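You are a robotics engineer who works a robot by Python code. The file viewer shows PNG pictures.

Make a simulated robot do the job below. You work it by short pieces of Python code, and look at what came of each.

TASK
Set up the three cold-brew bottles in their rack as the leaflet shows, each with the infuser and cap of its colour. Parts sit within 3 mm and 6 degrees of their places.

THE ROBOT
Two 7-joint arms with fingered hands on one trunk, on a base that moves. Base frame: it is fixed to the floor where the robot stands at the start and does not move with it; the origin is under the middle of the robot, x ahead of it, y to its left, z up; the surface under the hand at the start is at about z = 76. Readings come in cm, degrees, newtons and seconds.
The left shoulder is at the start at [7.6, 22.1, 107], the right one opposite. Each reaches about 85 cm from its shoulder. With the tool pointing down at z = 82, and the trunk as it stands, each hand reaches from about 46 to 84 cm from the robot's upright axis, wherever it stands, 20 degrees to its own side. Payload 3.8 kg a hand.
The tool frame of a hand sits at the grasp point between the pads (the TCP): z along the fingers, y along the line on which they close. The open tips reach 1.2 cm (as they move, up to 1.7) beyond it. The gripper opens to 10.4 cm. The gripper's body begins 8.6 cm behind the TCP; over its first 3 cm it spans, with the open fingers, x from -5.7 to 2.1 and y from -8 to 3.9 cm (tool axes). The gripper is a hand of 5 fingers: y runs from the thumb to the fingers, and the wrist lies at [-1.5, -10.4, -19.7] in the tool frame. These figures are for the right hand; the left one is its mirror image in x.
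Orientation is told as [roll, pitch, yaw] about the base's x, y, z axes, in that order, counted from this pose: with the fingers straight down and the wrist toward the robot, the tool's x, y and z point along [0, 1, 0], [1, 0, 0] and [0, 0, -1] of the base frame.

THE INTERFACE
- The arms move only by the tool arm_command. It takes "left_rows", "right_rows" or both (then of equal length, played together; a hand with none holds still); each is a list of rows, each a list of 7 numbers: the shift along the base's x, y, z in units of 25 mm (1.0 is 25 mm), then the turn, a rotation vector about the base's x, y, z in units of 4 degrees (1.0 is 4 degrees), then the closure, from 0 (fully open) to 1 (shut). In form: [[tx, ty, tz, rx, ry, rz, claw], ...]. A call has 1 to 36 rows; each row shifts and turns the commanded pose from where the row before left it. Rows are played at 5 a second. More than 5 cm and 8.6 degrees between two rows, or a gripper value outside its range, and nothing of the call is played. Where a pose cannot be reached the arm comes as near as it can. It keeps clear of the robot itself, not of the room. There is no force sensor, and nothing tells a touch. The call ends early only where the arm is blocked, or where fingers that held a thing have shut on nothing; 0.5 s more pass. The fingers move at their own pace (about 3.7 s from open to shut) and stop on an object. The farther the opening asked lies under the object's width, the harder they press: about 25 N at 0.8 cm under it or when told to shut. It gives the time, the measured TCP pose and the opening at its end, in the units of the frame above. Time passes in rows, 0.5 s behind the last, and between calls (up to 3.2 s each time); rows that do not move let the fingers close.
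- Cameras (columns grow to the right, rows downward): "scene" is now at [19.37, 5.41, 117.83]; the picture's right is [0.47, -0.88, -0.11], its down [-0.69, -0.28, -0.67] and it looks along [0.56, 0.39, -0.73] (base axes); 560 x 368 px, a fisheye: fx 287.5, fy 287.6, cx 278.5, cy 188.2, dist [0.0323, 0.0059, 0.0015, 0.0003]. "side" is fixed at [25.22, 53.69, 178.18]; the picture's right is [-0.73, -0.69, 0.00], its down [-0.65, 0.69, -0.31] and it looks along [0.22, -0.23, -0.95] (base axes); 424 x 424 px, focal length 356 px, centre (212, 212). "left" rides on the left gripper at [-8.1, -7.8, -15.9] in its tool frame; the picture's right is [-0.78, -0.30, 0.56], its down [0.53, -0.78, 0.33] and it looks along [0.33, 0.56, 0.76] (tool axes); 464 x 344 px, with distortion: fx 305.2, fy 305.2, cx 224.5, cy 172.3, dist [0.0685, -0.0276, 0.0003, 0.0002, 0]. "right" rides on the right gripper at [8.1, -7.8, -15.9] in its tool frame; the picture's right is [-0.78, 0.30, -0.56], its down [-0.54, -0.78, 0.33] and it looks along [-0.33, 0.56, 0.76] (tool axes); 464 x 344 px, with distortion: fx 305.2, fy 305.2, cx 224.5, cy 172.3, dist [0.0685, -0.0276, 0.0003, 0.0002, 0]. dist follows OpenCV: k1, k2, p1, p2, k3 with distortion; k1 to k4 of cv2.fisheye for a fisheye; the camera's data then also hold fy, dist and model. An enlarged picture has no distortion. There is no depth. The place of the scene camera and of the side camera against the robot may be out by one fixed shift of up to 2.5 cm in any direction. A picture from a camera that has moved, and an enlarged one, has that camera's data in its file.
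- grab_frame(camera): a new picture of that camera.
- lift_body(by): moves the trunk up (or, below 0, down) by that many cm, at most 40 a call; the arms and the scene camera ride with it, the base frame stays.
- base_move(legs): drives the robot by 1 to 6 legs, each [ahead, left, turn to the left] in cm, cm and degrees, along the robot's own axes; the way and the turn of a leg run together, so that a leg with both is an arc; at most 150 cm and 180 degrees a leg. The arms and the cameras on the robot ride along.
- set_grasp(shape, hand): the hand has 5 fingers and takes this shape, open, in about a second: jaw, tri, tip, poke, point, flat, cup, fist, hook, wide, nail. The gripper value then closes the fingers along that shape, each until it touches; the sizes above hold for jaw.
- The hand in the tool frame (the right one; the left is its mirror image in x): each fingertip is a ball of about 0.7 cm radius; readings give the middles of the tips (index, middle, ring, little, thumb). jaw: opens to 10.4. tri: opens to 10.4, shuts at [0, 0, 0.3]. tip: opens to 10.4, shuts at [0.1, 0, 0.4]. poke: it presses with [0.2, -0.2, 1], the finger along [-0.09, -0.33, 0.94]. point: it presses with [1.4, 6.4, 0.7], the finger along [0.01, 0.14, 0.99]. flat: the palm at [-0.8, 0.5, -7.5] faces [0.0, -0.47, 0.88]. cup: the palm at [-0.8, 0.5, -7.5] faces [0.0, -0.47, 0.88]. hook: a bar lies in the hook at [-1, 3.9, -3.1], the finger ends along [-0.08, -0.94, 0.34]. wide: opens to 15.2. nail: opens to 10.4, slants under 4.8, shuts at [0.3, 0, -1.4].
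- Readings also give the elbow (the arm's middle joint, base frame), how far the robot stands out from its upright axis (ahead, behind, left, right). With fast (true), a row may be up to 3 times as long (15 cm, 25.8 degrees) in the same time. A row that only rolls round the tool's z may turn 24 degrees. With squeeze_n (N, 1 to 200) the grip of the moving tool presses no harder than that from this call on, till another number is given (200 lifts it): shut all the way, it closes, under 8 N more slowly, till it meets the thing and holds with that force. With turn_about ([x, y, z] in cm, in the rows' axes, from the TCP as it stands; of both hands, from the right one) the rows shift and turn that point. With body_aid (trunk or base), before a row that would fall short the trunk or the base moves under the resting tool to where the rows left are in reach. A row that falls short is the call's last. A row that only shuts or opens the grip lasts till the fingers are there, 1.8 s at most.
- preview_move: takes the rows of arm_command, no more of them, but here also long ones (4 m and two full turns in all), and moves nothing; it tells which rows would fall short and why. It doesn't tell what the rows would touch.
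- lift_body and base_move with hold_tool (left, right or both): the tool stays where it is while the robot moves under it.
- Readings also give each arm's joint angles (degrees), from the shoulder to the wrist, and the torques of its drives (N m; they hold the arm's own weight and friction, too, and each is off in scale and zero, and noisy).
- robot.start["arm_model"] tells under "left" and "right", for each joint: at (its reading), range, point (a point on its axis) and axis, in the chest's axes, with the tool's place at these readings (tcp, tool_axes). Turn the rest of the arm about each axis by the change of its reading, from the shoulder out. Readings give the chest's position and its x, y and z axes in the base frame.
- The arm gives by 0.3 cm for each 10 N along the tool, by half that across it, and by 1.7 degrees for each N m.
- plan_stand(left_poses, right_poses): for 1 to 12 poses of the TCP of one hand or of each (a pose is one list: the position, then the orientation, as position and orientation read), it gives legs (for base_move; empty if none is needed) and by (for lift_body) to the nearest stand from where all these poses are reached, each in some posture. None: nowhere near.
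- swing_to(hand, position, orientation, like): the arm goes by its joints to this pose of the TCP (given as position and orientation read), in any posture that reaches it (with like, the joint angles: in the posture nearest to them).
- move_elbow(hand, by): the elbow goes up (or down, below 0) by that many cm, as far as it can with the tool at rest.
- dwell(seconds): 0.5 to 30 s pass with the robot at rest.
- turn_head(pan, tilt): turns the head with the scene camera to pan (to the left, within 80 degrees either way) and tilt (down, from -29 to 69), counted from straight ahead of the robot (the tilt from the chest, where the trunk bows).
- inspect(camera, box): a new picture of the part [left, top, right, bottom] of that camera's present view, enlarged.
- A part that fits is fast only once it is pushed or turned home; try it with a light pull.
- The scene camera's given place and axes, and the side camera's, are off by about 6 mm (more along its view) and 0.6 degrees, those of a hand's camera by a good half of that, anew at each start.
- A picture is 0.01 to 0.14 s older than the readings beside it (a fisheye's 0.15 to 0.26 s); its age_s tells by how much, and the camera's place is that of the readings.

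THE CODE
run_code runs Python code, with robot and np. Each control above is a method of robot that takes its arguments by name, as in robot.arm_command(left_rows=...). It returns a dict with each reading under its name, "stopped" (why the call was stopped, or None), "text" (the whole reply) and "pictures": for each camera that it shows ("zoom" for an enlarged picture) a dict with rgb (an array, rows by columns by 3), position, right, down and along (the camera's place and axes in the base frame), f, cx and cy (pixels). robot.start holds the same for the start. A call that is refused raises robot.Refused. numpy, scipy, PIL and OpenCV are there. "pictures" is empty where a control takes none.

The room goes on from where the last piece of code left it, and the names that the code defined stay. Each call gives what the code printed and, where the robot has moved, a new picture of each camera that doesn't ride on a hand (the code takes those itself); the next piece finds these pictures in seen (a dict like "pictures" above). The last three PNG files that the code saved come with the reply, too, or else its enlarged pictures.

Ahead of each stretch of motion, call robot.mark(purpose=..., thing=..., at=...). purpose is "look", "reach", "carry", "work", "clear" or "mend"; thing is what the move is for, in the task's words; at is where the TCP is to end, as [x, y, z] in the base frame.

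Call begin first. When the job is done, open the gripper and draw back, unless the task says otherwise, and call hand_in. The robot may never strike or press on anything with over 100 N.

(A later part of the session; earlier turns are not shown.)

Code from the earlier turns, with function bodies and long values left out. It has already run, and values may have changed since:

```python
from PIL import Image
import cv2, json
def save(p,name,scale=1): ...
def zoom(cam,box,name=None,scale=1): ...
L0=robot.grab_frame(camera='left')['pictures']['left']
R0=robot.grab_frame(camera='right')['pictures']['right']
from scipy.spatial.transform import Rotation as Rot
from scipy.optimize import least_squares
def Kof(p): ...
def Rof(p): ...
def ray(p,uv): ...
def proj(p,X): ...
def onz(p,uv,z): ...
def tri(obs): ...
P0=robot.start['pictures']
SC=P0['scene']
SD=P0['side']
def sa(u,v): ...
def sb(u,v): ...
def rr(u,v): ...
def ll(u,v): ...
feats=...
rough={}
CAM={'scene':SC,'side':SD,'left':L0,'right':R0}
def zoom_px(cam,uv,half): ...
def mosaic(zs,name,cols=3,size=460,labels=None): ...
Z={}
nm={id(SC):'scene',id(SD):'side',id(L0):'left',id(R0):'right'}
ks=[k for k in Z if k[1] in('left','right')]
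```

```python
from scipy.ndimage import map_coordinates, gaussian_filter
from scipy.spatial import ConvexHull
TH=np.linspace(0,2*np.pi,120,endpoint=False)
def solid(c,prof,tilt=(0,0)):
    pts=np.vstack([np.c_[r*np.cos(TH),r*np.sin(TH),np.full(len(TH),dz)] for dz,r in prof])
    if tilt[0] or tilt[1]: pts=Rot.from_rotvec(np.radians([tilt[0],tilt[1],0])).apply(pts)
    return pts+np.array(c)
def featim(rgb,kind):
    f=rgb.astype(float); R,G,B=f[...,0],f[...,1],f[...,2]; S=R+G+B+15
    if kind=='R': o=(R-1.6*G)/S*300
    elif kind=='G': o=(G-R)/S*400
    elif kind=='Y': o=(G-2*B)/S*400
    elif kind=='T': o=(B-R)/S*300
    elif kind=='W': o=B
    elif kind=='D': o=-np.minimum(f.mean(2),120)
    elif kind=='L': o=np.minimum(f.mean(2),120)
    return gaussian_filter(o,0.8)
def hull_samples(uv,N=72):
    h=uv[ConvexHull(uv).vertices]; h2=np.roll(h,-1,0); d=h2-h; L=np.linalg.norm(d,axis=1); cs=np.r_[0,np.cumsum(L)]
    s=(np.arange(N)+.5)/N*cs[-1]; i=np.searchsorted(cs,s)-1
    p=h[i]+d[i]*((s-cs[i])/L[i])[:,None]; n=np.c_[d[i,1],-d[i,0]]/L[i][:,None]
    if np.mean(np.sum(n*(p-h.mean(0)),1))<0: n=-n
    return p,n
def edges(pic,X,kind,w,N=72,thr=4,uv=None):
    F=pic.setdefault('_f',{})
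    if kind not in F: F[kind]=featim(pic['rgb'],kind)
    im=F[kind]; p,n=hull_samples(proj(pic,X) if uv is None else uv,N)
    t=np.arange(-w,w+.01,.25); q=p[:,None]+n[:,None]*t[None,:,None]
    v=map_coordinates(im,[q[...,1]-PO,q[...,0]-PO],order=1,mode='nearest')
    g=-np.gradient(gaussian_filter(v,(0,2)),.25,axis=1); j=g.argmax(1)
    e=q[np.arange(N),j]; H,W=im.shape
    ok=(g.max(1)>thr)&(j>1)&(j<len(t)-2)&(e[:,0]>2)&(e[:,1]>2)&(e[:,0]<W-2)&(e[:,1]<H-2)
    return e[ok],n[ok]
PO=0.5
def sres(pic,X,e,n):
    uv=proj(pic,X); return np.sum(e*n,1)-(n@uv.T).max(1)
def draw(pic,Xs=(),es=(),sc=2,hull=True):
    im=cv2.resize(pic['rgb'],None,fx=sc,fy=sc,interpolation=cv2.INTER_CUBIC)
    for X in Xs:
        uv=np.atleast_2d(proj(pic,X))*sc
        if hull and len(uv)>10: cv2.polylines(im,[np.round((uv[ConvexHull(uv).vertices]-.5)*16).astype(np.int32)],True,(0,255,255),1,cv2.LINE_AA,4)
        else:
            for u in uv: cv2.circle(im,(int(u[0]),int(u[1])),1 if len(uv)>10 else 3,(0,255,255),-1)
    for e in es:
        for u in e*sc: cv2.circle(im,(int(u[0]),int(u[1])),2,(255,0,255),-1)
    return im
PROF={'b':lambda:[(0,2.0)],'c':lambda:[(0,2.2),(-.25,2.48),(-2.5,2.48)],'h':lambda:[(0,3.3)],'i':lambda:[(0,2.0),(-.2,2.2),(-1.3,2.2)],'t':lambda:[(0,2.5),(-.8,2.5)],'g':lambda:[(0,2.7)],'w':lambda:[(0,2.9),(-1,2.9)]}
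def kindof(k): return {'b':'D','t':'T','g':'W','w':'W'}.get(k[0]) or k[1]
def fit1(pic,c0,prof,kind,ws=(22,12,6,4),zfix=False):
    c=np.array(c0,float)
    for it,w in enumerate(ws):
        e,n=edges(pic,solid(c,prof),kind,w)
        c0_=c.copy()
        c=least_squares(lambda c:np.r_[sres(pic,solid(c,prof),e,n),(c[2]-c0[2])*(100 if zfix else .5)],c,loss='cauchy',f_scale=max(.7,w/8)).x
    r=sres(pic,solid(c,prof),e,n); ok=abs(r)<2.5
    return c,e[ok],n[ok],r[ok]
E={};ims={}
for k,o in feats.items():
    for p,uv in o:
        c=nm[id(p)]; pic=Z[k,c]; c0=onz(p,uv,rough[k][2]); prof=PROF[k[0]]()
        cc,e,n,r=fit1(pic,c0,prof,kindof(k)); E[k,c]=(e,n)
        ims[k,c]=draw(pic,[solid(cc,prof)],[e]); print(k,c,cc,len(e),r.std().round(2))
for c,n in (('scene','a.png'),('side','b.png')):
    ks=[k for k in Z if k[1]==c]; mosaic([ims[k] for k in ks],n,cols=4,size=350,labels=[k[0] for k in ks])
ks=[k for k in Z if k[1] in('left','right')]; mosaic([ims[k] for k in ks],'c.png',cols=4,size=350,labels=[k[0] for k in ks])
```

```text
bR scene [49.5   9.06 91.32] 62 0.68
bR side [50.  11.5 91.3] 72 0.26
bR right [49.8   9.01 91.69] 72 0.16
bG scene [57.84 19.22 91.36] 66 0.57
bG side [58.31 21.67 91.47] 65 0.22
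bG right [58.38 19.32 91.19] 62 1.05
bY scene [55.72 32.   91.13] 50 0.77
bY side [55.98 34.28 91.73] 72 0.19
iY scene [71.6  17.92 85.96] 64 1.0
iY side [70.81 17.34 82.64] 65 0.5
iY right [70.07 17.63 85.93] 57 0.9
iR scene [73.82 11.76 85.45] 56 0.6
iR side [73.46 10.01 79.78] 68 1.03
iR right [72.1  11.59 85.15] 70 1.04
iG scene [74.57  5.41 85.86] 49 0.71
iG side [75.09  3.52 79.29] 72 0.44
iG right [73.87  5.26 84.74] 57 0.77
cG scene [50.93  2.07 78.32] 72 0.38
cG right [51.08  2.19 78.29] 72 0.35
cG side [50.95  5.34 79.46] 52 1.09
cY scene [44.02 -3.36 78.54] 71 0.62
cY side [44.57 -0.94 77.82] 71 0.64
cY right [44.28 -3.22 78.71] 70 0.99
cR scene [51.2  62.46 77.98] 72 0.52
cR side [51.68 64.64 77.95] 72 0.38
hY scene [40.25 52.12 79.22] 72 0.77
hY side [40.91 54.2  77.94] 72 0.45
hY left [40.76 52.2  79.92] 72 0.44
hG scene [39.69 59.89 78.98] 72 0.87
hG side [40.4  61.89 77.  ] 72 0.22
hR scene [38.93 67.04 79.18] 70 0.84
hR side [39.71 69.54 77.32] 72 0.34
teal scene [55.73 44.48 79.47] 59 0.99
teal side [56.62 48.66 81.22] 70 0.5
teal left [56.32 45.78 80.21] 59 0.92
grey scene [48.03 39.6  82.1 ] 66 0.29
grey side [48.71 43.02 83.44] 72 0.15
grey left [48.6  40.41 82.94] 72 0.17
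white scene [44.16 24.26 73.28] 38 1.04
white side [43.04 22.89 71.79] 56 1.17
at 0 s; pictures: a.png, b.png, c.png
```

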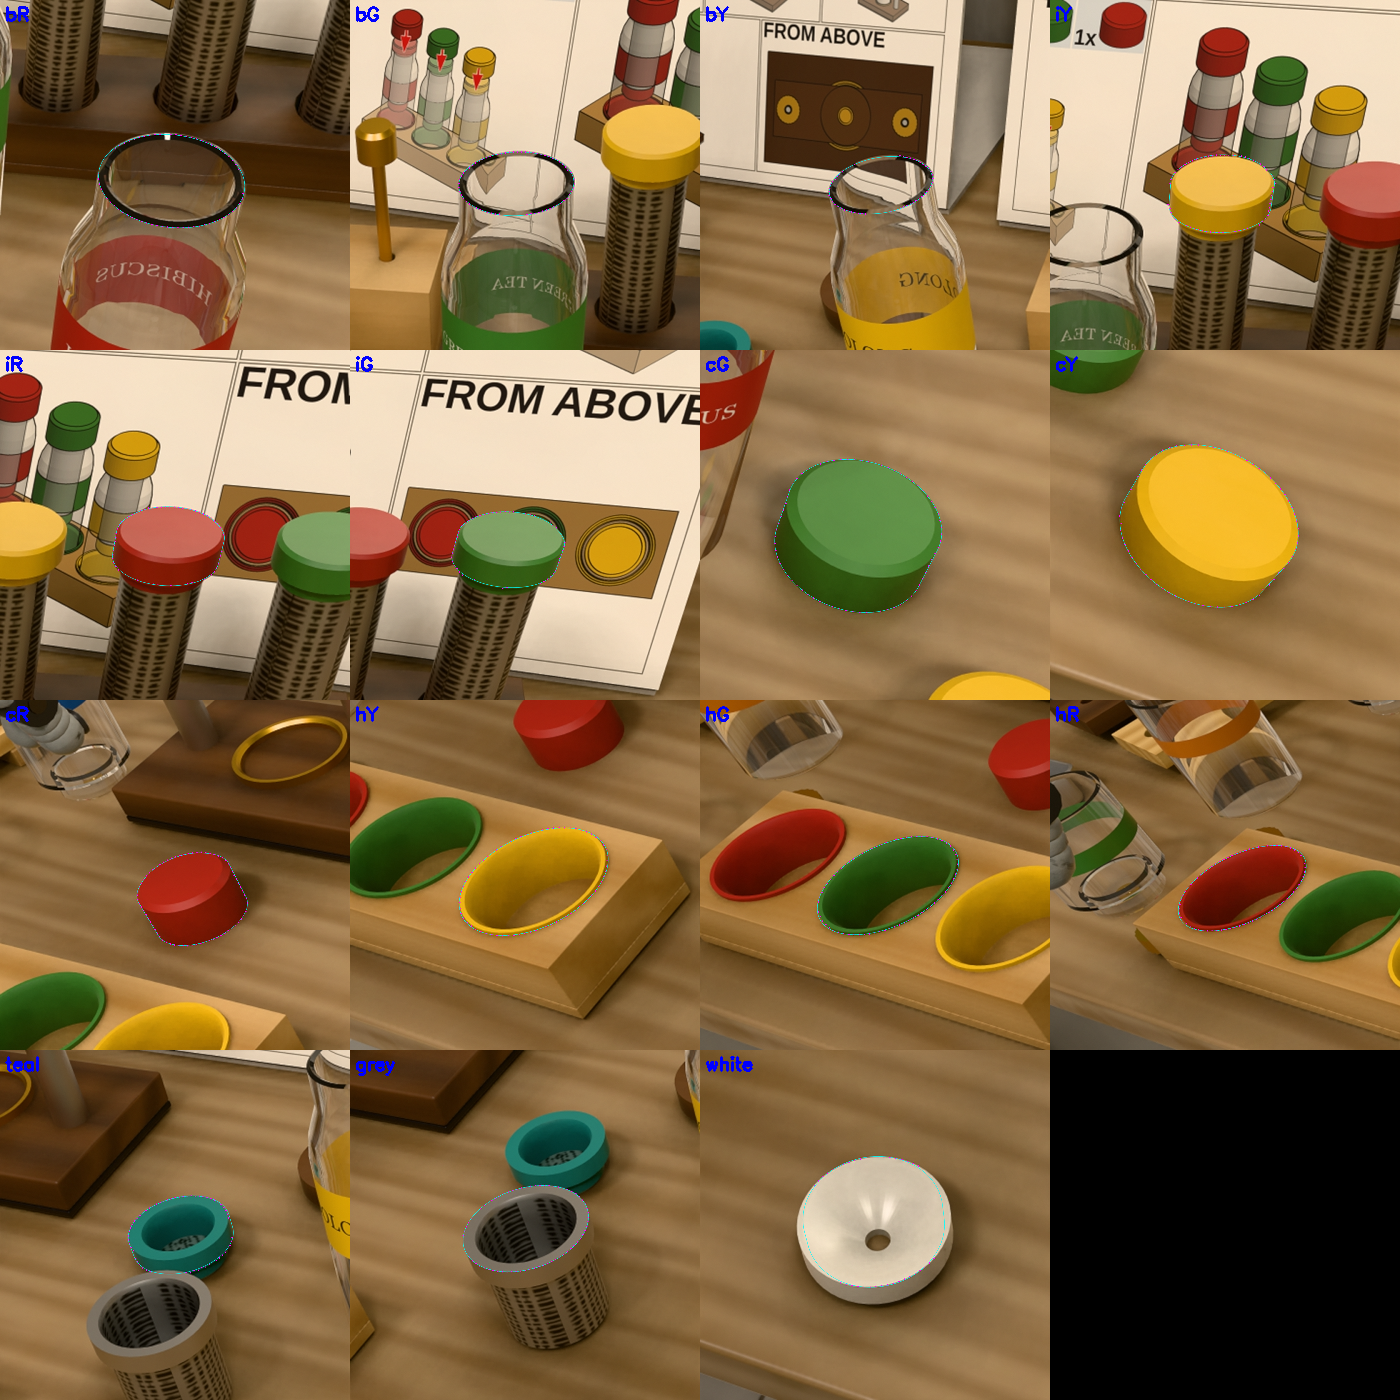

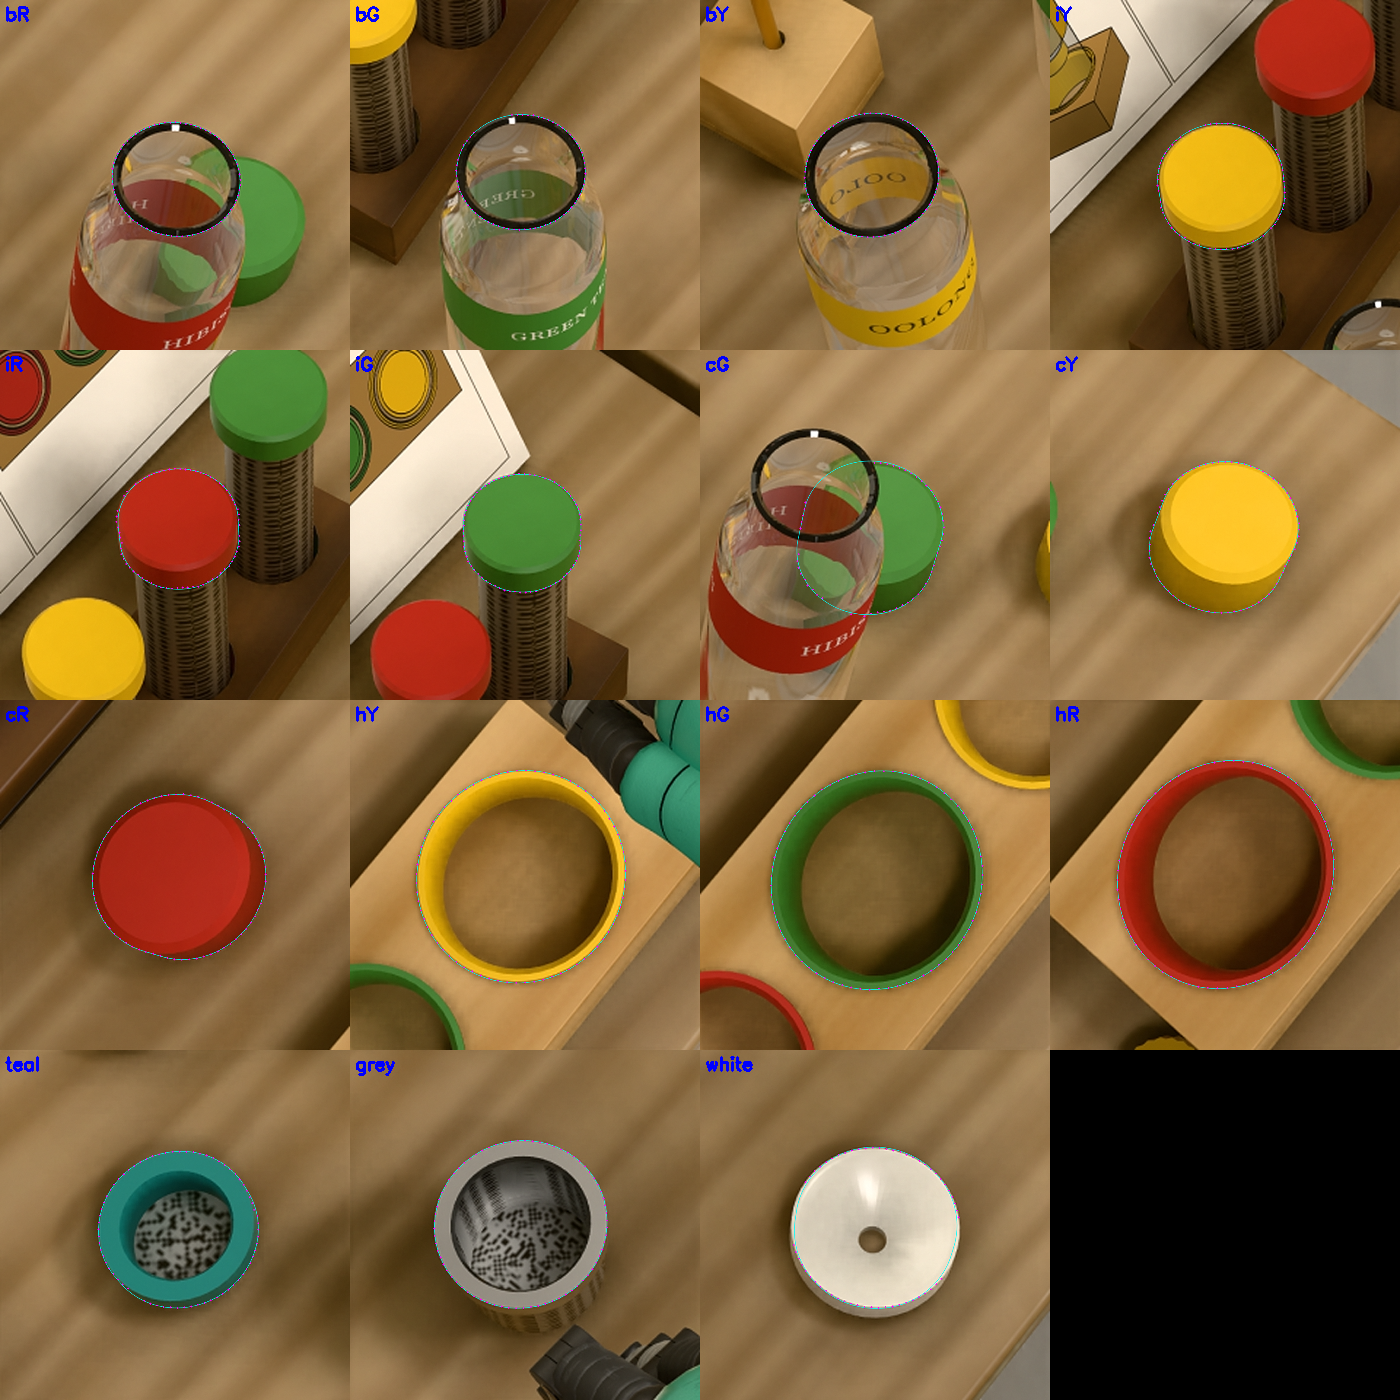

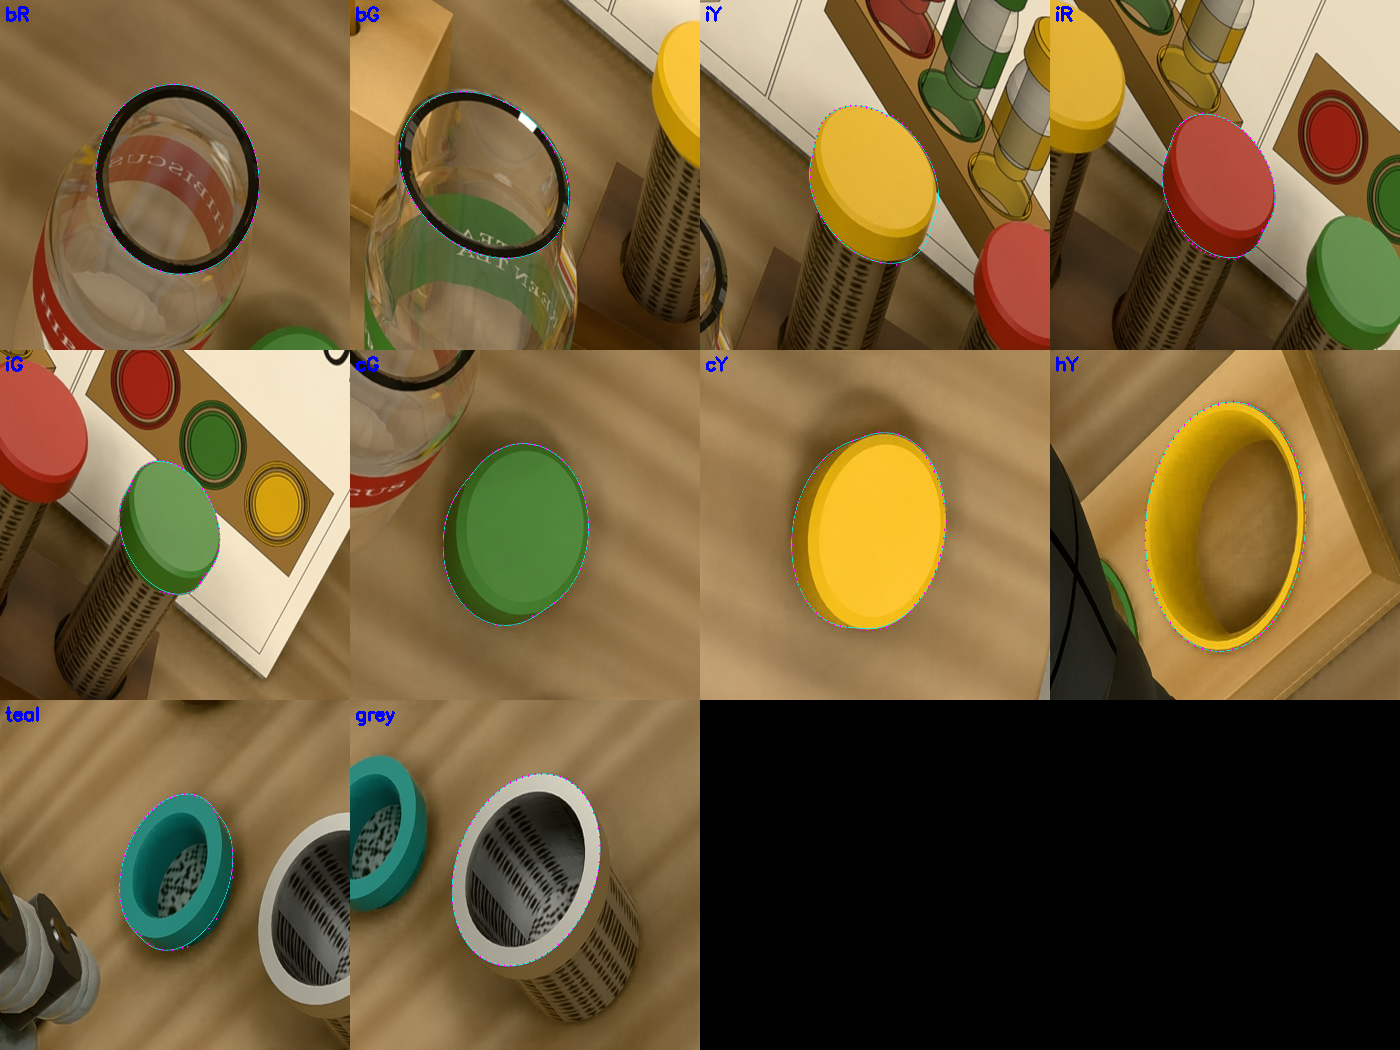

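```python
COR={c:np.zeros(6) for c in CAM}
def cor(pic,cam,C=None):
    v=(C or COR)[cam]; R=Rof(pic); q=dict(pic); pic.setdefault('_f',{}); q['_f']=pic['_f']
    q['position']=pic['position']+(v[:3] if cam in('scene','side') else R@v[:3])
    R2=R@Rot.from_rotvec(np.radians(v[3:6])).as_matrix()
    q['right'],q['down'],q['along']=R2.T
    return q
names=[k for k in feats if k!='white']
def BA(obs,verbose=True):
    # obs: (name,cam,pic,e,n)
    par={}
    for c in CAM: par['C'+c]=COR[c].copy()
    for k in names: par[k]=XY[k].copy()
    for k,v in DIM.items(): par[k]=np.array([v])
    keys=list(par); idx={};i=0
    for k in keys: idx[k]=slice(i,i+len(par[k])); i+=len(par[k])
    x0=np.concatenate([par[k] for k in keys])
    def res(x):
        C={c:x[idx['C'+c]] for c in CAM}; D={k:x[idx[k]][0] for k in DIM}; out=[]
        for k,c,pic,e,n in obs:
            X=solid([*x[idx[k]],D['z'+k[0]]],prof(k[0],D))
            out.append((sres(cor(pic,c,C),X,e,n)-D.get('bias'+kindof(k),0))/2.5)
        for c in CAM:
            s=[1.5]*3+[.5]*3 if c in('scene','side') else [.25]*3+[.25]*3
            out.append(C[c]/s)
        out.append([D[k]/1. for k in D if k.startswith('bias')])
        return np.concatenate(out)
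    s=least_squares(res,x0,max_nfev=15); x=s.x; sd=np.sqrt(np.diag(np.linalg.pinv(s.jac.T@s.jac)))
    for c in CAM: COR[c]=x[idx['C'+c]]
    for k in names: XY[k]=x[idx[k]]
    for k in DIM: DIM[k]=x[idx[k]][0]
    if verbose:
        for k in keys: print(k,x[idx[k]],sd[idx[k]])
        print([(k,c,round(float(np.sqrt(np.mean((sres(cor(pic,c),solid([*XY[k],DIM['z'+k[0]]],prof(k[0],DIM)),e,n)-DIM.get('bias'+kindof(k),0))**2))),1)) for k,c,pic,e,n in obs])
def prof(t,D):
    if t=='b': return [(0,D['rb'])]
    if t=='h': return [(0,D['rh'])]
    if t=='g': return [(0,D['rg'])]
    if t=='t': return [(0,D['rt']),(-D['ht'],D['rt'])]
    if t=='c': return [(0,D['rc']-.25),(-.25,D['rc']),(-D['hc'],D['rc'])]
    if t=='i': return [(0,D['ri']-.17),(-.17,D['ri']),(-D['hi'],D['ri'])]
XY={k:rough[k][:2].copy() for k in names}
DIM=dict(zb=91,zh=79,zg=82,zt=78,zc=78,zi=87,rb=2,rh=3.3,rg=2.7,rt=2.5,ht=.8,rc=2.5,hc=2.5,ri=2.1,hi=1.2,biasY=0,biasR=0,biasG=0)
OBS=[(k,c,Z[k,c],*E[k,c]) for (k,c) in Z if k!='white' and (k,c)!=('cG','side')]
import time; t=time.time(); BA(OBS); print(time.time()-t)
```

```text
Cscene [ 0.72 -0.28  0.53 -0.05 -0.4   0.24] [0.22 0.25 0.18 0.07 0.11 0.12]
Cside [-0.27 -1.14  0.7   0.55  0.31 -0.11] [0.24 0.38 0.64 0.08 0.09 0.15]
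Cleft [ 0.26  0.1   0.22  0.1  -0.21 -0.09] [0.19 0.22 0.19 0.15 0.13 0.14]
Cright [ 0.09 -0.18 -0.27  0.15  0.41  0.16] [0.23 0.18 0.19 0.11 0.1  0.12]
bR [50.18  9.01] [0.26 0.23]
bG [58.6  19.25] [0.33 0.2 ]
bY [56.29 31.96] [0.31 0.22]
iY [68.49 17.03] [0.42 0.21]
iR [69.72 11.23] [0.43 0.24]
iG [71.02  5.43] [0.45 0.27]
cG [51.35  2.13] [0.28 0.28]
cY [44.61 -3.34] [0.24 0.32]
cR [51.58 62.38] [0.3  0.46]
hY [40.65 51.99] [0.22 0.36]
hG [40.   59.48] [0.23 0.43]
hR [39.35 66.98] [0.23 0.5 ]
teal [57.78 46.24] [0.33 0.32]
grey [49.3  40.53] [0.26 0.27]
zb [91.68] [0.34]
zh [80.09] [0.45]
zg [81.79] [0.43]
zt [78.49] [0.47]
zc [78.84] [0.46]
zi [88.56] [0.37]
rb [2.02] [0.02]
rh [3.19] [0.03]
rg [2.78] [0.03]
rt [2.57] [0.03]
ht [0.99] [0.04]
rc [2.43] [0.03]
hc [2.46] [0.03]
ri [1.99] [0.02]
hi [1.16] [0.02]
biasY [2.72] [0.35]
biasR [1.61] [0.33]
biasG [1.54] [0.34]
[('bR', 'scene', 1.1), ('bR', 'side', 0.4), ('bR', 'right', 0.7), ('bG', 'scene', 0.7), ('bG', 'side', 0.5), ('bG', 'right', 1.2), ('bY', 'scene', 0.8), ('bY', 'side', 0.5), ('iY', 'scene', 1.5), ('iY', 'side', 1.3), ('iY', 'right', 1.3), ('iR', 'scene', 1.0), ('iR', 'side', 1.0), ('iR', 'right', 1.1), ('iG', 'scene', 1.0), ('iG', 'side', 0.6), ('iG', 'right', 1.1), ('cG', 'scene', 0.6), ('cG', 'right', 0.4), ('cY', 'scene', 0.7), ('cY', 'side', 0.7), ('cY', 'right', 1.0), ('cR', 'scene', 0.6), ('cR', 'side', 0.4), ('hY', 'scene', 0.5), ('hY', 'side', 0.5), ('hY', 'left', 0.5), ('hG', 'scene', 0.9), ('hG', 'side', 0.4), ('hR', 'scene', 0.9), ('hR', 'side', 0.3), ('teal', 'scene', 0.6), ('teal', 'side', 0.4), ('teal', 'left', 0.6), ('grey', 'scene', 0.2), ('grey', 'side', 0.2), ('grey', 'left', 0.2)]
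4.131261110305786
at 0 s; pictures: none, as the robot has not moved
```

```python
def zoom3(cam,X,half_cm,base=None):
    p=cor(base or robot.grab_frame(camera=cam)['pictures'][cam],cam)
    uv=proj(p,X); half=half_cm*p['f']/np.linalg.norm(np.array(X)-p['position'])
    H,W=p['rgb'].shape[:2]; hw=half*(4/3 if cam in('left','right') else 1)
    b=[max(0,uv[0]-hw),max(0,uv[1]-half),min(W,uv[0]+hw),min(H,uv[1]+half)]
    return zoom(cam,[int(round(v)) for v in b])
zb=zoom3('scene',[*XY['bG'],84],8); zi=zoom3('scene',[*XY['iG'],83],7); zh=zoom3('scene',[*XY['hY'],79],6)
save(zb,'a.png',2); save(zi,'b.png',2); save(zh,'c.png',2)
# inner rim radius
for k,c in (('bR','right'),('bR','side'),('bY','side'),('bG','side')):
    pic=cor(Z[k,c],c); e,n=edges(pic,solid([*XY[k],DIM['zb']],[(0,1.77)]),'L',4)
    print(k,c,np.median(np.linalg.norm(onz(pic,e,DIM['zb'])[:,:2]-XY[k],axis=1)))
```

```text
bR right 1.7423150841133297
bR side 1.7421792364110185
bY side 1.736544178586193
bG side 1.7416427343764722
at 0 s; pictures: a.png, b.png, c.png
```

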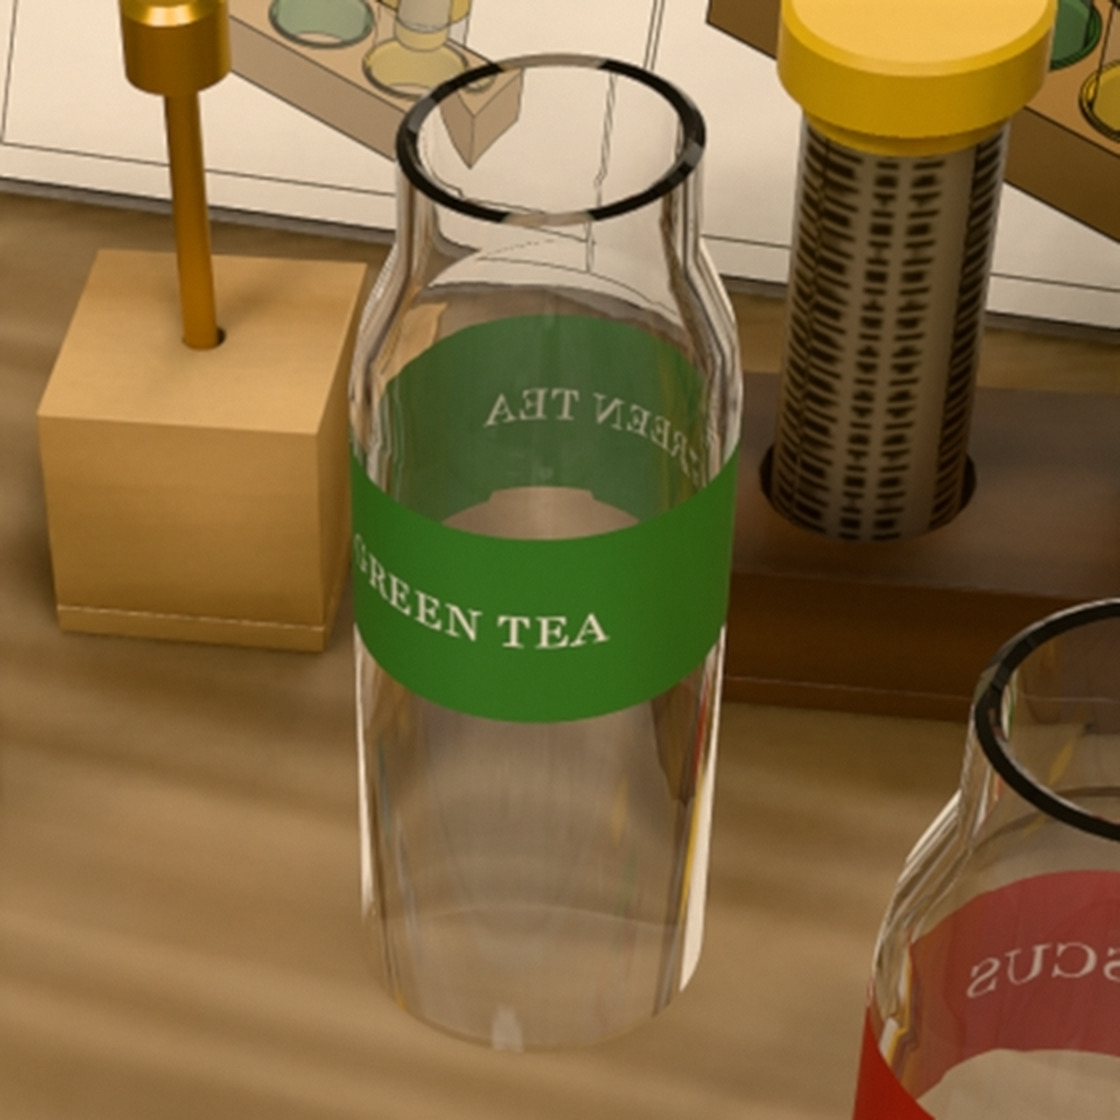

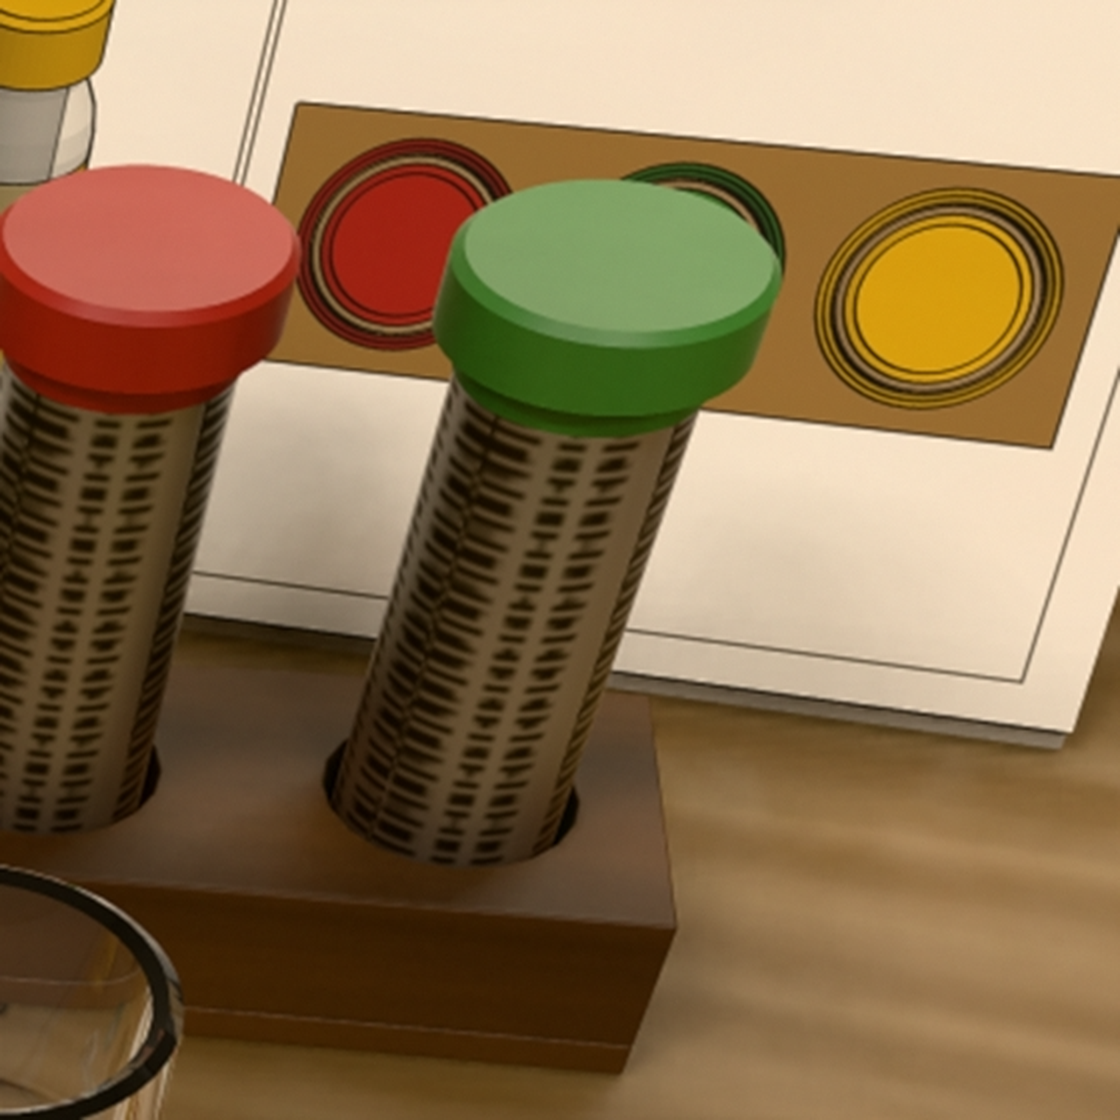

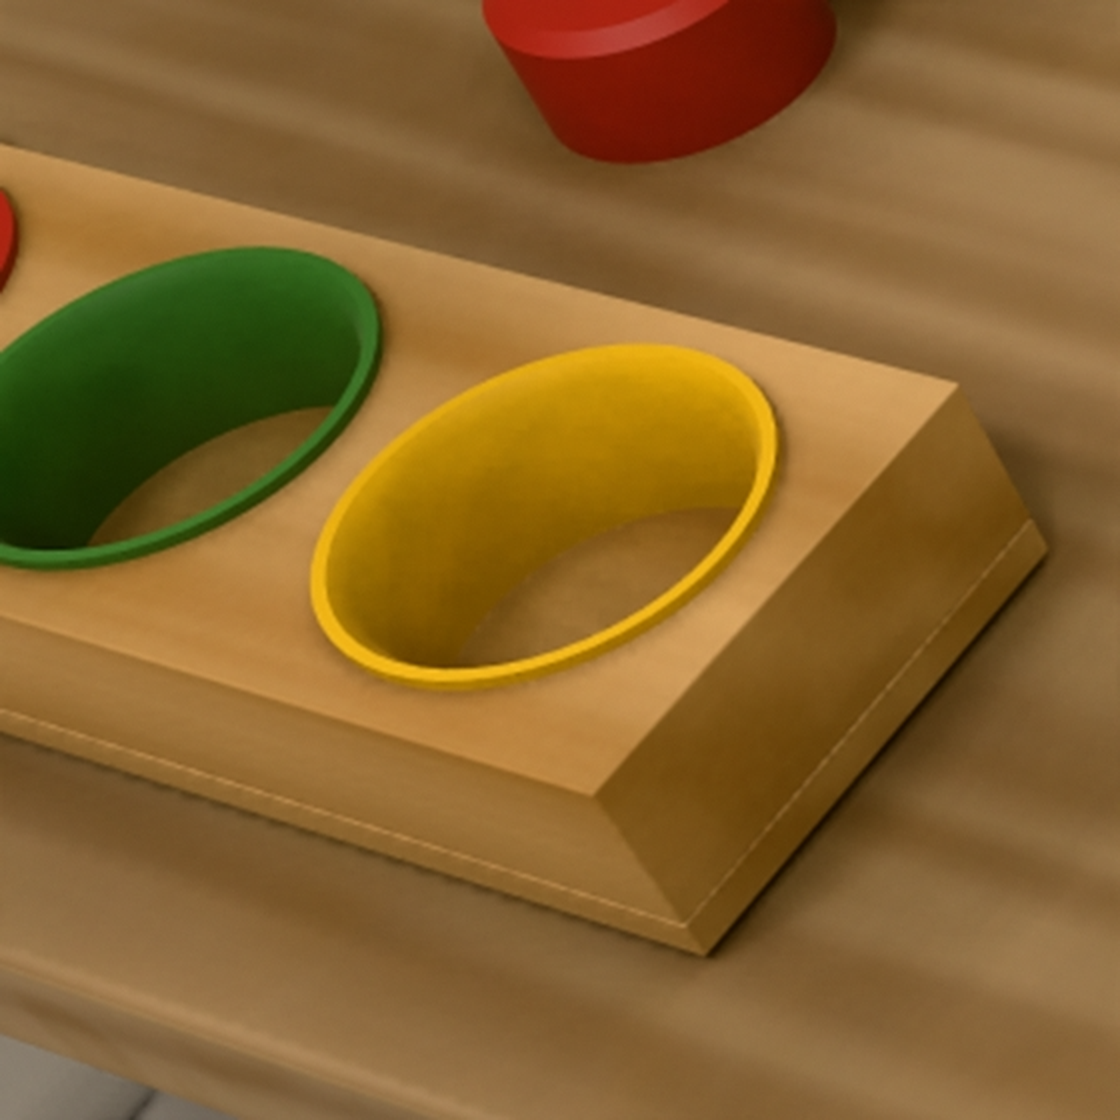

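```python
def sil(pic,uv,xy):
    d=ray(pic,np.array(uv)/2); o=pic['position']; t=np.dot(np.array(xy)-o[:2],d[:2])/np.dot(d[:2],d[:2]); X=o+t*d
    return round(float(np.linalg.norm(X[:2]-xy)),2),round(float(X[2]),2)
def oncyl(pic,uv,xy,r,far=False):
    d=ray(pic,np.array(uv)/2); o=pic['position']; a=d[:2]@d[:2]; b=d[:2]@(o[:2]-xy); c=(o[:2]-xy)@(o[:2]-xy)-r*r
    t=(-b+(1 if far else -1)*np.sqrt(b*b-a*c))/a; return round(float((o+t*d)[2]),2)
p=cor(zb,'scene')
for uv in [(396,235),(702,235),(349,390),(744,390),(350,455),(739,455),(355,620),(727,620),(366,940),(702,940)]: print(uv,sil(p,uv,XY['bG']))
print('label',oncyl(p,(545,541),XY['bG'],2.8),oncyl(p,(540,722),XY['bG'],2.8),'bottom',oncyl(p,(530,1050),XY['bG'],2.75))
p=cor(zi,'scene')
for uv in [(452,375),(698,412),(338,770),(577,770)]: print(uv,sil(p,uv,XY['iG']))
print('collar',oncyl(p,(590,437),XY['iG'],1.55),'head',oncyl(p,(595,416),XY['iG'],2.0),'holder',oncyl(p,(450,865),XY['iG'],1.7))
print('leaflet foot',onz(p,np.array([1062,749])/2,76.3),onz(p,np.array([190,628])/2,76.3))
p=cor(zh,'scene')
c1=onz(p,np.array([597,795])/2,80.0); c2=onz(p,np.array([957,383])/2,80.0); print(c1,c2,sil(p,(686,926),c1[:2]),sil(p,(706,956),c1[:2]))
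print('floor',oncyl(p,(580,540),XY['hY'],2.98,True))
print('inner',[np.linalg.norm(onz(p,np.array(u)/2,80.09)[:2]-XY['hY']) for u in [(326,580),(760,450),(450,668),(620,635)]])
for yaw in (0,-20,20):
  poses=[[*XY[k],z,0,0,yaw] for k,z in [('bR',91),('bY',91),('iG',88),('iG',97),('cY',78),('cR',78),('hY',107),('hR',107),('hY',91),('hR',91)]]
  print(yaw,robot.plan_stand(left_poses=poses)['text'])
```

```text
(396, 235) (2.03, 90.31)
(702, 235) (2.05, 90.2)
(349, 390) (2.72, 87.79)
(744, 390) (2.75, 87.7)
(350, 455) (2.73, 86.64)
(739, 455) (2.74, 86.57)
(355, 620) (2.73, 83.54)
(727, 620) (2.75, 83.53)
(366, 940) (2.69, 76.65)
(702, 940) (2.73, 76.77)
label 87.17 83.86 bottom 76.84
(452, 375) (1.55, 86.38)
(698, 412) (1.59, 86.4)
(338, 770) (1.58, 79.35)
(577, 770) (1.61, 80.19)
collar 86.69 head 87.31 holder 79.28
leaflet foot [79.13 -3.07 76.3 ] [78.  10.2 76.3]
[37.09 47.41 80.  ] [44.92 48.18 80.  ] (0.04, 77.27) (0.05, 76.62)
floor 77.13
inner [np.float64(3.054357851995742), np.float64(2.952702130438099), np.float64(2.905713901670618), np.float64(3.1217429246438364)]
0 legs: [[7.5, 0.0, 0.0]]
by: 0.0
-20 legs: [[7.5, 15.0, 0.0], [0.0, 0.0, -15.0]]
by: 0.0
20 legs: [[7.5, 7.5, 0.0], [0.0, 0.0, -15.0]]
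by: 0.0
at 0 s; pictures: scene, side
```

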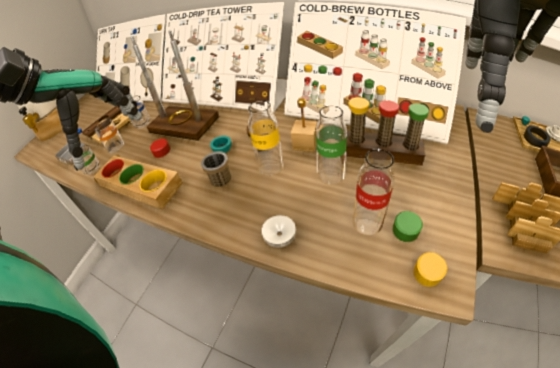

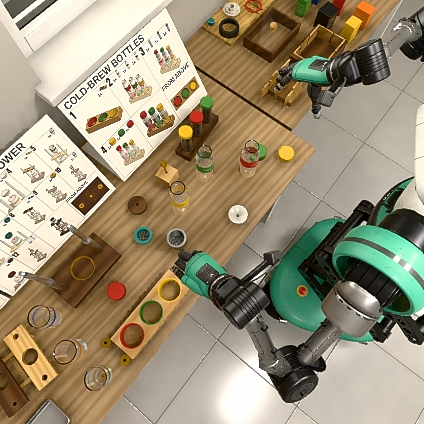

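```python
AM=robot.start['arm_model']
R0T=np.array([[0,1,0],[1,0,0],[0,0,-1.]]).T
def Rtool(o): return Rot.from_euler('xyz',o,degrees=True).as_matrix()@R0T
def fk(hand,q,cp,ca):
    m=AM[hand]; R=np.eye(3); t=np.zeros(3); pts=[]
    for i in range(7):
        a=np.array(m['axis'][i]); p=np.array(m['point'][i]); pts.append(R@p+t)
        Ri=Rot.from_rotvec(a/np.linalg.norm(a)*np.radians(q[i]-m['at'][i])).as_matrix()
        t=R@(p-Ri@p)+t; R=R@Ri
    C=np.array(ca).T
    return C@(R@np.array(m['tcp'])+t)+cp, C@R@np.array(m['tool_axes']).T, np.array(pts)@C.T+cp
def ik(hand,pos,o,q0,cp,ca):
    rg=np.array(AM[hand]['range']); Rt=Rtool(o); mid=rg.mean(1); hw=(rg[:,1]-rg[:,0])/2
    def f(q):
        p,R,_=fk(hand,q,cp,ca); return np.r_[p-pos,30*Rot.from_matrix(R@Rt.T).as_rotvec(),.15*((q-mid)/hw)**3,.0005*(q-q0)]
    s=least_squares(f,np.clip(q0,rg[:,0]+.1,rg[:,1]-.1),bounds=(rg[:,0],rg[:,1]))
    return s.x,np.linalg.norm(s.fun[:6])
S=robot.start; cp=np.array(S['chest position']); ca=S['chest axes']; q0=np.array(S['left_joint angles'])
KP=[('bY',91),('bG',91),('bR',91),('iY',88),('iG',88),('iG',100),('cY',78),('cG',78),('cR',78),('hY',107),('hR',107),('hY',91),('hR',91)]
for dz in (0,15):
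  for k,z in KP:
    s=''
    for yaw in (-25,0,25):
        q,e=ik('left',np.r_[XY[k],z],[0,0,yaw],q0,cp+[0,0,dz],ca); s+=f" | {yaw}: {np.round(q).astype(int)} {e:.1f}"
    print(dz,k,z,s)
```

```text
0 bY 91  | -25: [-25 110  36 104 104 -45   0] 0.0 | 0: [-22 112  33 111  81 -50  44] 0.0 | 25: [ 75  66 -51 113  51 -90  62] 0.0
0 bG 91  | -25: [-38 127  48 105  95 -41  25] 0.0 | 0: [-38 130  51 110  76 -54  64] 0.0 | 25: [-42 137  55 108  72 -71  91] 0.0
0 bR 91  | -25: [-38 132  55 124  78 -48  55] 0.0 | 0: [-41 138  61 124  71 -66  87] 0.0 | 25: [-45 146  65 120  74 -83 110] 0.0
0 iY 88  | -25: [-55 142  58  78 103 -40  12] 0.0 | 0: [-55 145  59  83  80 -50  54] 0.0 | 25: [-66 147  76  81  64 -73  79] 0.2
0 iG 88  | -25: [-66 147  75  80  83 -45  29] 4.2 | 0: [-66 147  76  86  66 -56  63] 5.6 | 25: [-66 147  77  89  61 -70  88] 8.5
0 iG 100  | -25: [-64 147  90  77  85 -59  23] 4.6 | 0: [-64 147  90  83  70 -68  54] 6.0 | 25: [-64 147  90  87  63 -80  79] 8.8
0 cY 78  | -25: [ 60  28 -67 122  27 -86  52] 0.0 | 0: [ 81  24 -88 119  32 -95  91] 0.0 | 25: [ 101   13 -103  111   52  -99  125] 0.0
0 cG 78  | -25: [ 55  31 -54 114  32 -80  37] 0.0 | 0: [ 68  30 -70 113  26 -91  71] 0.0 | 25: [ 91  24 -93 107  41 -98 107] 0.0
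0 cR 78  | -25: [ 42  62   0  51  83 -77 -61] 0.0 | 0: [ 21  63  12  70  73 -64 -26] 0.0 | 25: [ 13  65  13  81  56 -61  13] 0.0
0 hY 107  | -25: [ -10   81   67   92  101 -100  -24] 0.0 | 0: [-14  78  72 103  87 -98   1] 0.0 | 25: [ -16   79   73  110   73 -102   27] 0.0
0 hR 107  | -25: [ 12  99  29  49 112 -98 -56] 0.0 | 0: [ -3  85  63  68  84 -97 -26] 0.0 | 25: [ -9  81  69  81  69 -96   1] 0.0
0 hY 91  | -25: [-18  63  58 103  92 -86 -32] 0.0 | 0: [-20  58  60 114  75 -83  -4] 0.0 | 25: [-21  59  59 122  59 -86  26] 0.0
0 hR 91  | -25: [-10  76  51  64  98 -89 -58] 0.0 | 0: [-14  67  60  81  81 -83 -29] 0.0 | 25: [-15  62  61  93  64 -81   0] 0.0
15 bY 91  | -25: [ 30  52 -13 101  61 -66  -9] 0.0 | 0: [ 29  52 -16 108  40 -70  25] 0.0 | 25: [ 37  52 -28 110  27 -81  57] 0.0
15 bG 91  | -25: [ 43  40 -29 102  46 -70   7] 0.0 | 0: [ 44  39 -35 106  28 -78  38] 0.0 | 25: [ 55  39 -49 104  21 -90  69] 0.0
15 bR 91  | -25: [ 41  39 -42 120  33 -76  28] 0.0 | 0: [ 49  38 -53 121  20 -89  59] 0.0 | 25: [ 75  37 -81 116  30 -99  98] 0.0
15 iY 88  | -25: [ 57  23 -31  71  41 -65  -6] 0.0 | 0: [ 55  21 -35  76  22 -69  27] 0.0 | 25: [ 59  18 -41  73   9 -80  56] 0.0
15 iG 88  | -25: [ 68  11 -46  57  39 -59   5] 0.0 | 0: [ 69   9 -52  59  22 -65  40] 0.0 | 25: [ 75   4 -61  51  17 -75  69] 0.0
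15 iG 100  | -25: [-66 147  71  81  82 -40  31] 4.6 | 0: [-66 147  72  86  65 -52  66] 6.0 | 25: [-66 147  73  90  60 -66  90] 8.8
15 cY 78  | -25: [ 25  16 -50 106   2 -68  30] 0.0 | 0: [ 25  10 -53 103 -15 -80  55] 0.0 | 25: [ 24   0 -53  96 -27 -93  74] 0.0
15 cG 78  | -25: [ 30  19 -43  99  13 -64  21] 0.0 | 0: [ 31  15 -47  98  -5 -75  50] 0.0 | 25: [ 32   7 -48  92 -17 -88  72] 0.0
15 cR 78  | -25: [ 60  45  19  11  53 -67 -90] 0.4 | 0: [ 31  43  17  50  59 -57 -47] 0.0 | 25: [ 22  41  17  64  38 -51  -5] 0.0
15 hY 107  | -25: [-18  64  60 103  93 -87 -31] 0.0 | 0: [-20  59  61 114  76 -84  -4] 0.0 | 25: [-22  60  60 121  61 -87  26] 0.0
15 hR 107  | -25: [-10  77  52  64  98 -90 -58] 0.0 | 0: [-14  68  61  80  81 -84 -29] 0.0 | 25: [-15  63  62  92  64 -82   1] 0.0
15 hY 91  | -25: [-15  50  42 100  82 -74 -43] 0.0 | 0: [-16  43  43 111  62 -70 -15] 0.0 | 25: [-16  40  40 118  41 -72  17] 0.0
15 hR 91  | -25: [  0  65  34  60  94 -78 -69] 0.0 | 0: [ -8  55  46  77  75 -70 -39] 0.0 | 25: [ -9  48  47  89  54 -67  -6] 0.0
at 0 s; pictures: none, as the robot has not moved
```

```python
def show(r,h='left'):
    global LAST
    LAST=r
    print('t',r['time'],'stopped',r['stopped'],'pos',r[h+'_position'],r[h+'_orientation'],'gap',r[h+'_finger_gap'])
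    print(' tips',r[h+'_fingertips'],'\n q',r[h+'_joint angles'],'tau',r[h+'_joint torques'],'elbow',r[h+'_elbow'],'chest',r['chest position'])
robot.mark(purpose='reach',thing='yellow bottle',at=[56.3,32.0,91.7])
r=robot.lift_body(by=15); print(r['text'])
r=robot.set_grasp(shape='tri',hand='left'); show(r)
```

```text
time: 2.4
left_position: [33.98, 44.23, 113.79]
left_orientation: [-0.1, 0.1, 0.0]
left_finger_gap: 10.41
left_shape: jaw
left_fingertips: [[-0.55, 5.84, 0.28], [1.08, 5.88, 0.36], [2.77, 5.99, 0.0], [4.28, 5.78, -1.92], [0.04, -5.94, 0.11]]
left_joint angles: [3.4, 50.5, 48.0, 127.0, 66.7, -110.5, 5.4]
left_joint torques: [5.63, 11.56, 4.1, 1.09, -0.06, 0.62, 0.11]
left_elbow: [4.95, 45.91, 106.46]
right_position: [45.98, 0.13, 122.21]
right_orientation: [-0.2, 0.2, -0.1]
right_finger_gap: 10.36
right_shape: jaw
right_fingertips: [[0.59, 5.78, 0.33], [-1.11, 5.88, 0.41], [-2.82, 5.96, 0.07], [-4.32, 5.64, -1.91], [-0.02, -5.95, 0.19]]
right_joint angles: [109.9, 25.3, -76.2, 103.7, -106.9, 98.7, -105.2]
right_joint torques: [14.55, -0.35, 8.55, -2.0, -0.84, -0.2, -0.13]
right_elbow: [29.21, -32.08, 131.86]
trunk travel left (down, up): [-30.7, 14.9]
robot x, y, heading: [-0.12, -0.21, -0.1]
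stands out: [53.6, 31.6, 52.6, 38.4]
chest position: [-1.17, -0.01, 123.65]
chest axes: [[0.9982, 0.0, -0.0606], [0.0, 1.0, -0.0001], [0.0606, 0.0001, 0.9982]]
head pan, tilt: [28.7, 35.8]
t 3.3 stopped None pos [33.91, 44.26, 113.82] [-0.1, 0.1, 0.0] gap 10.22
 tips [[-0.76, 5.77, 0.24], [0.89, 5.95, 0.4], [2.47, -0.69, -5.24], [3.75, -0.93, -5.6], [0.04, -5.94, 0.11]] 
 q [3.5, 50.6, 47.9, 126.9, 66.7, -110.5, 5.4] tau [5.51, 11.36, 4.15, 1.34, -0.12, 0.72, 0.05] elbow [4.32, 46.31, 106.74] chest [-1.21, -0.01, 123.64]
at 3 s; pictures: scene, side
```

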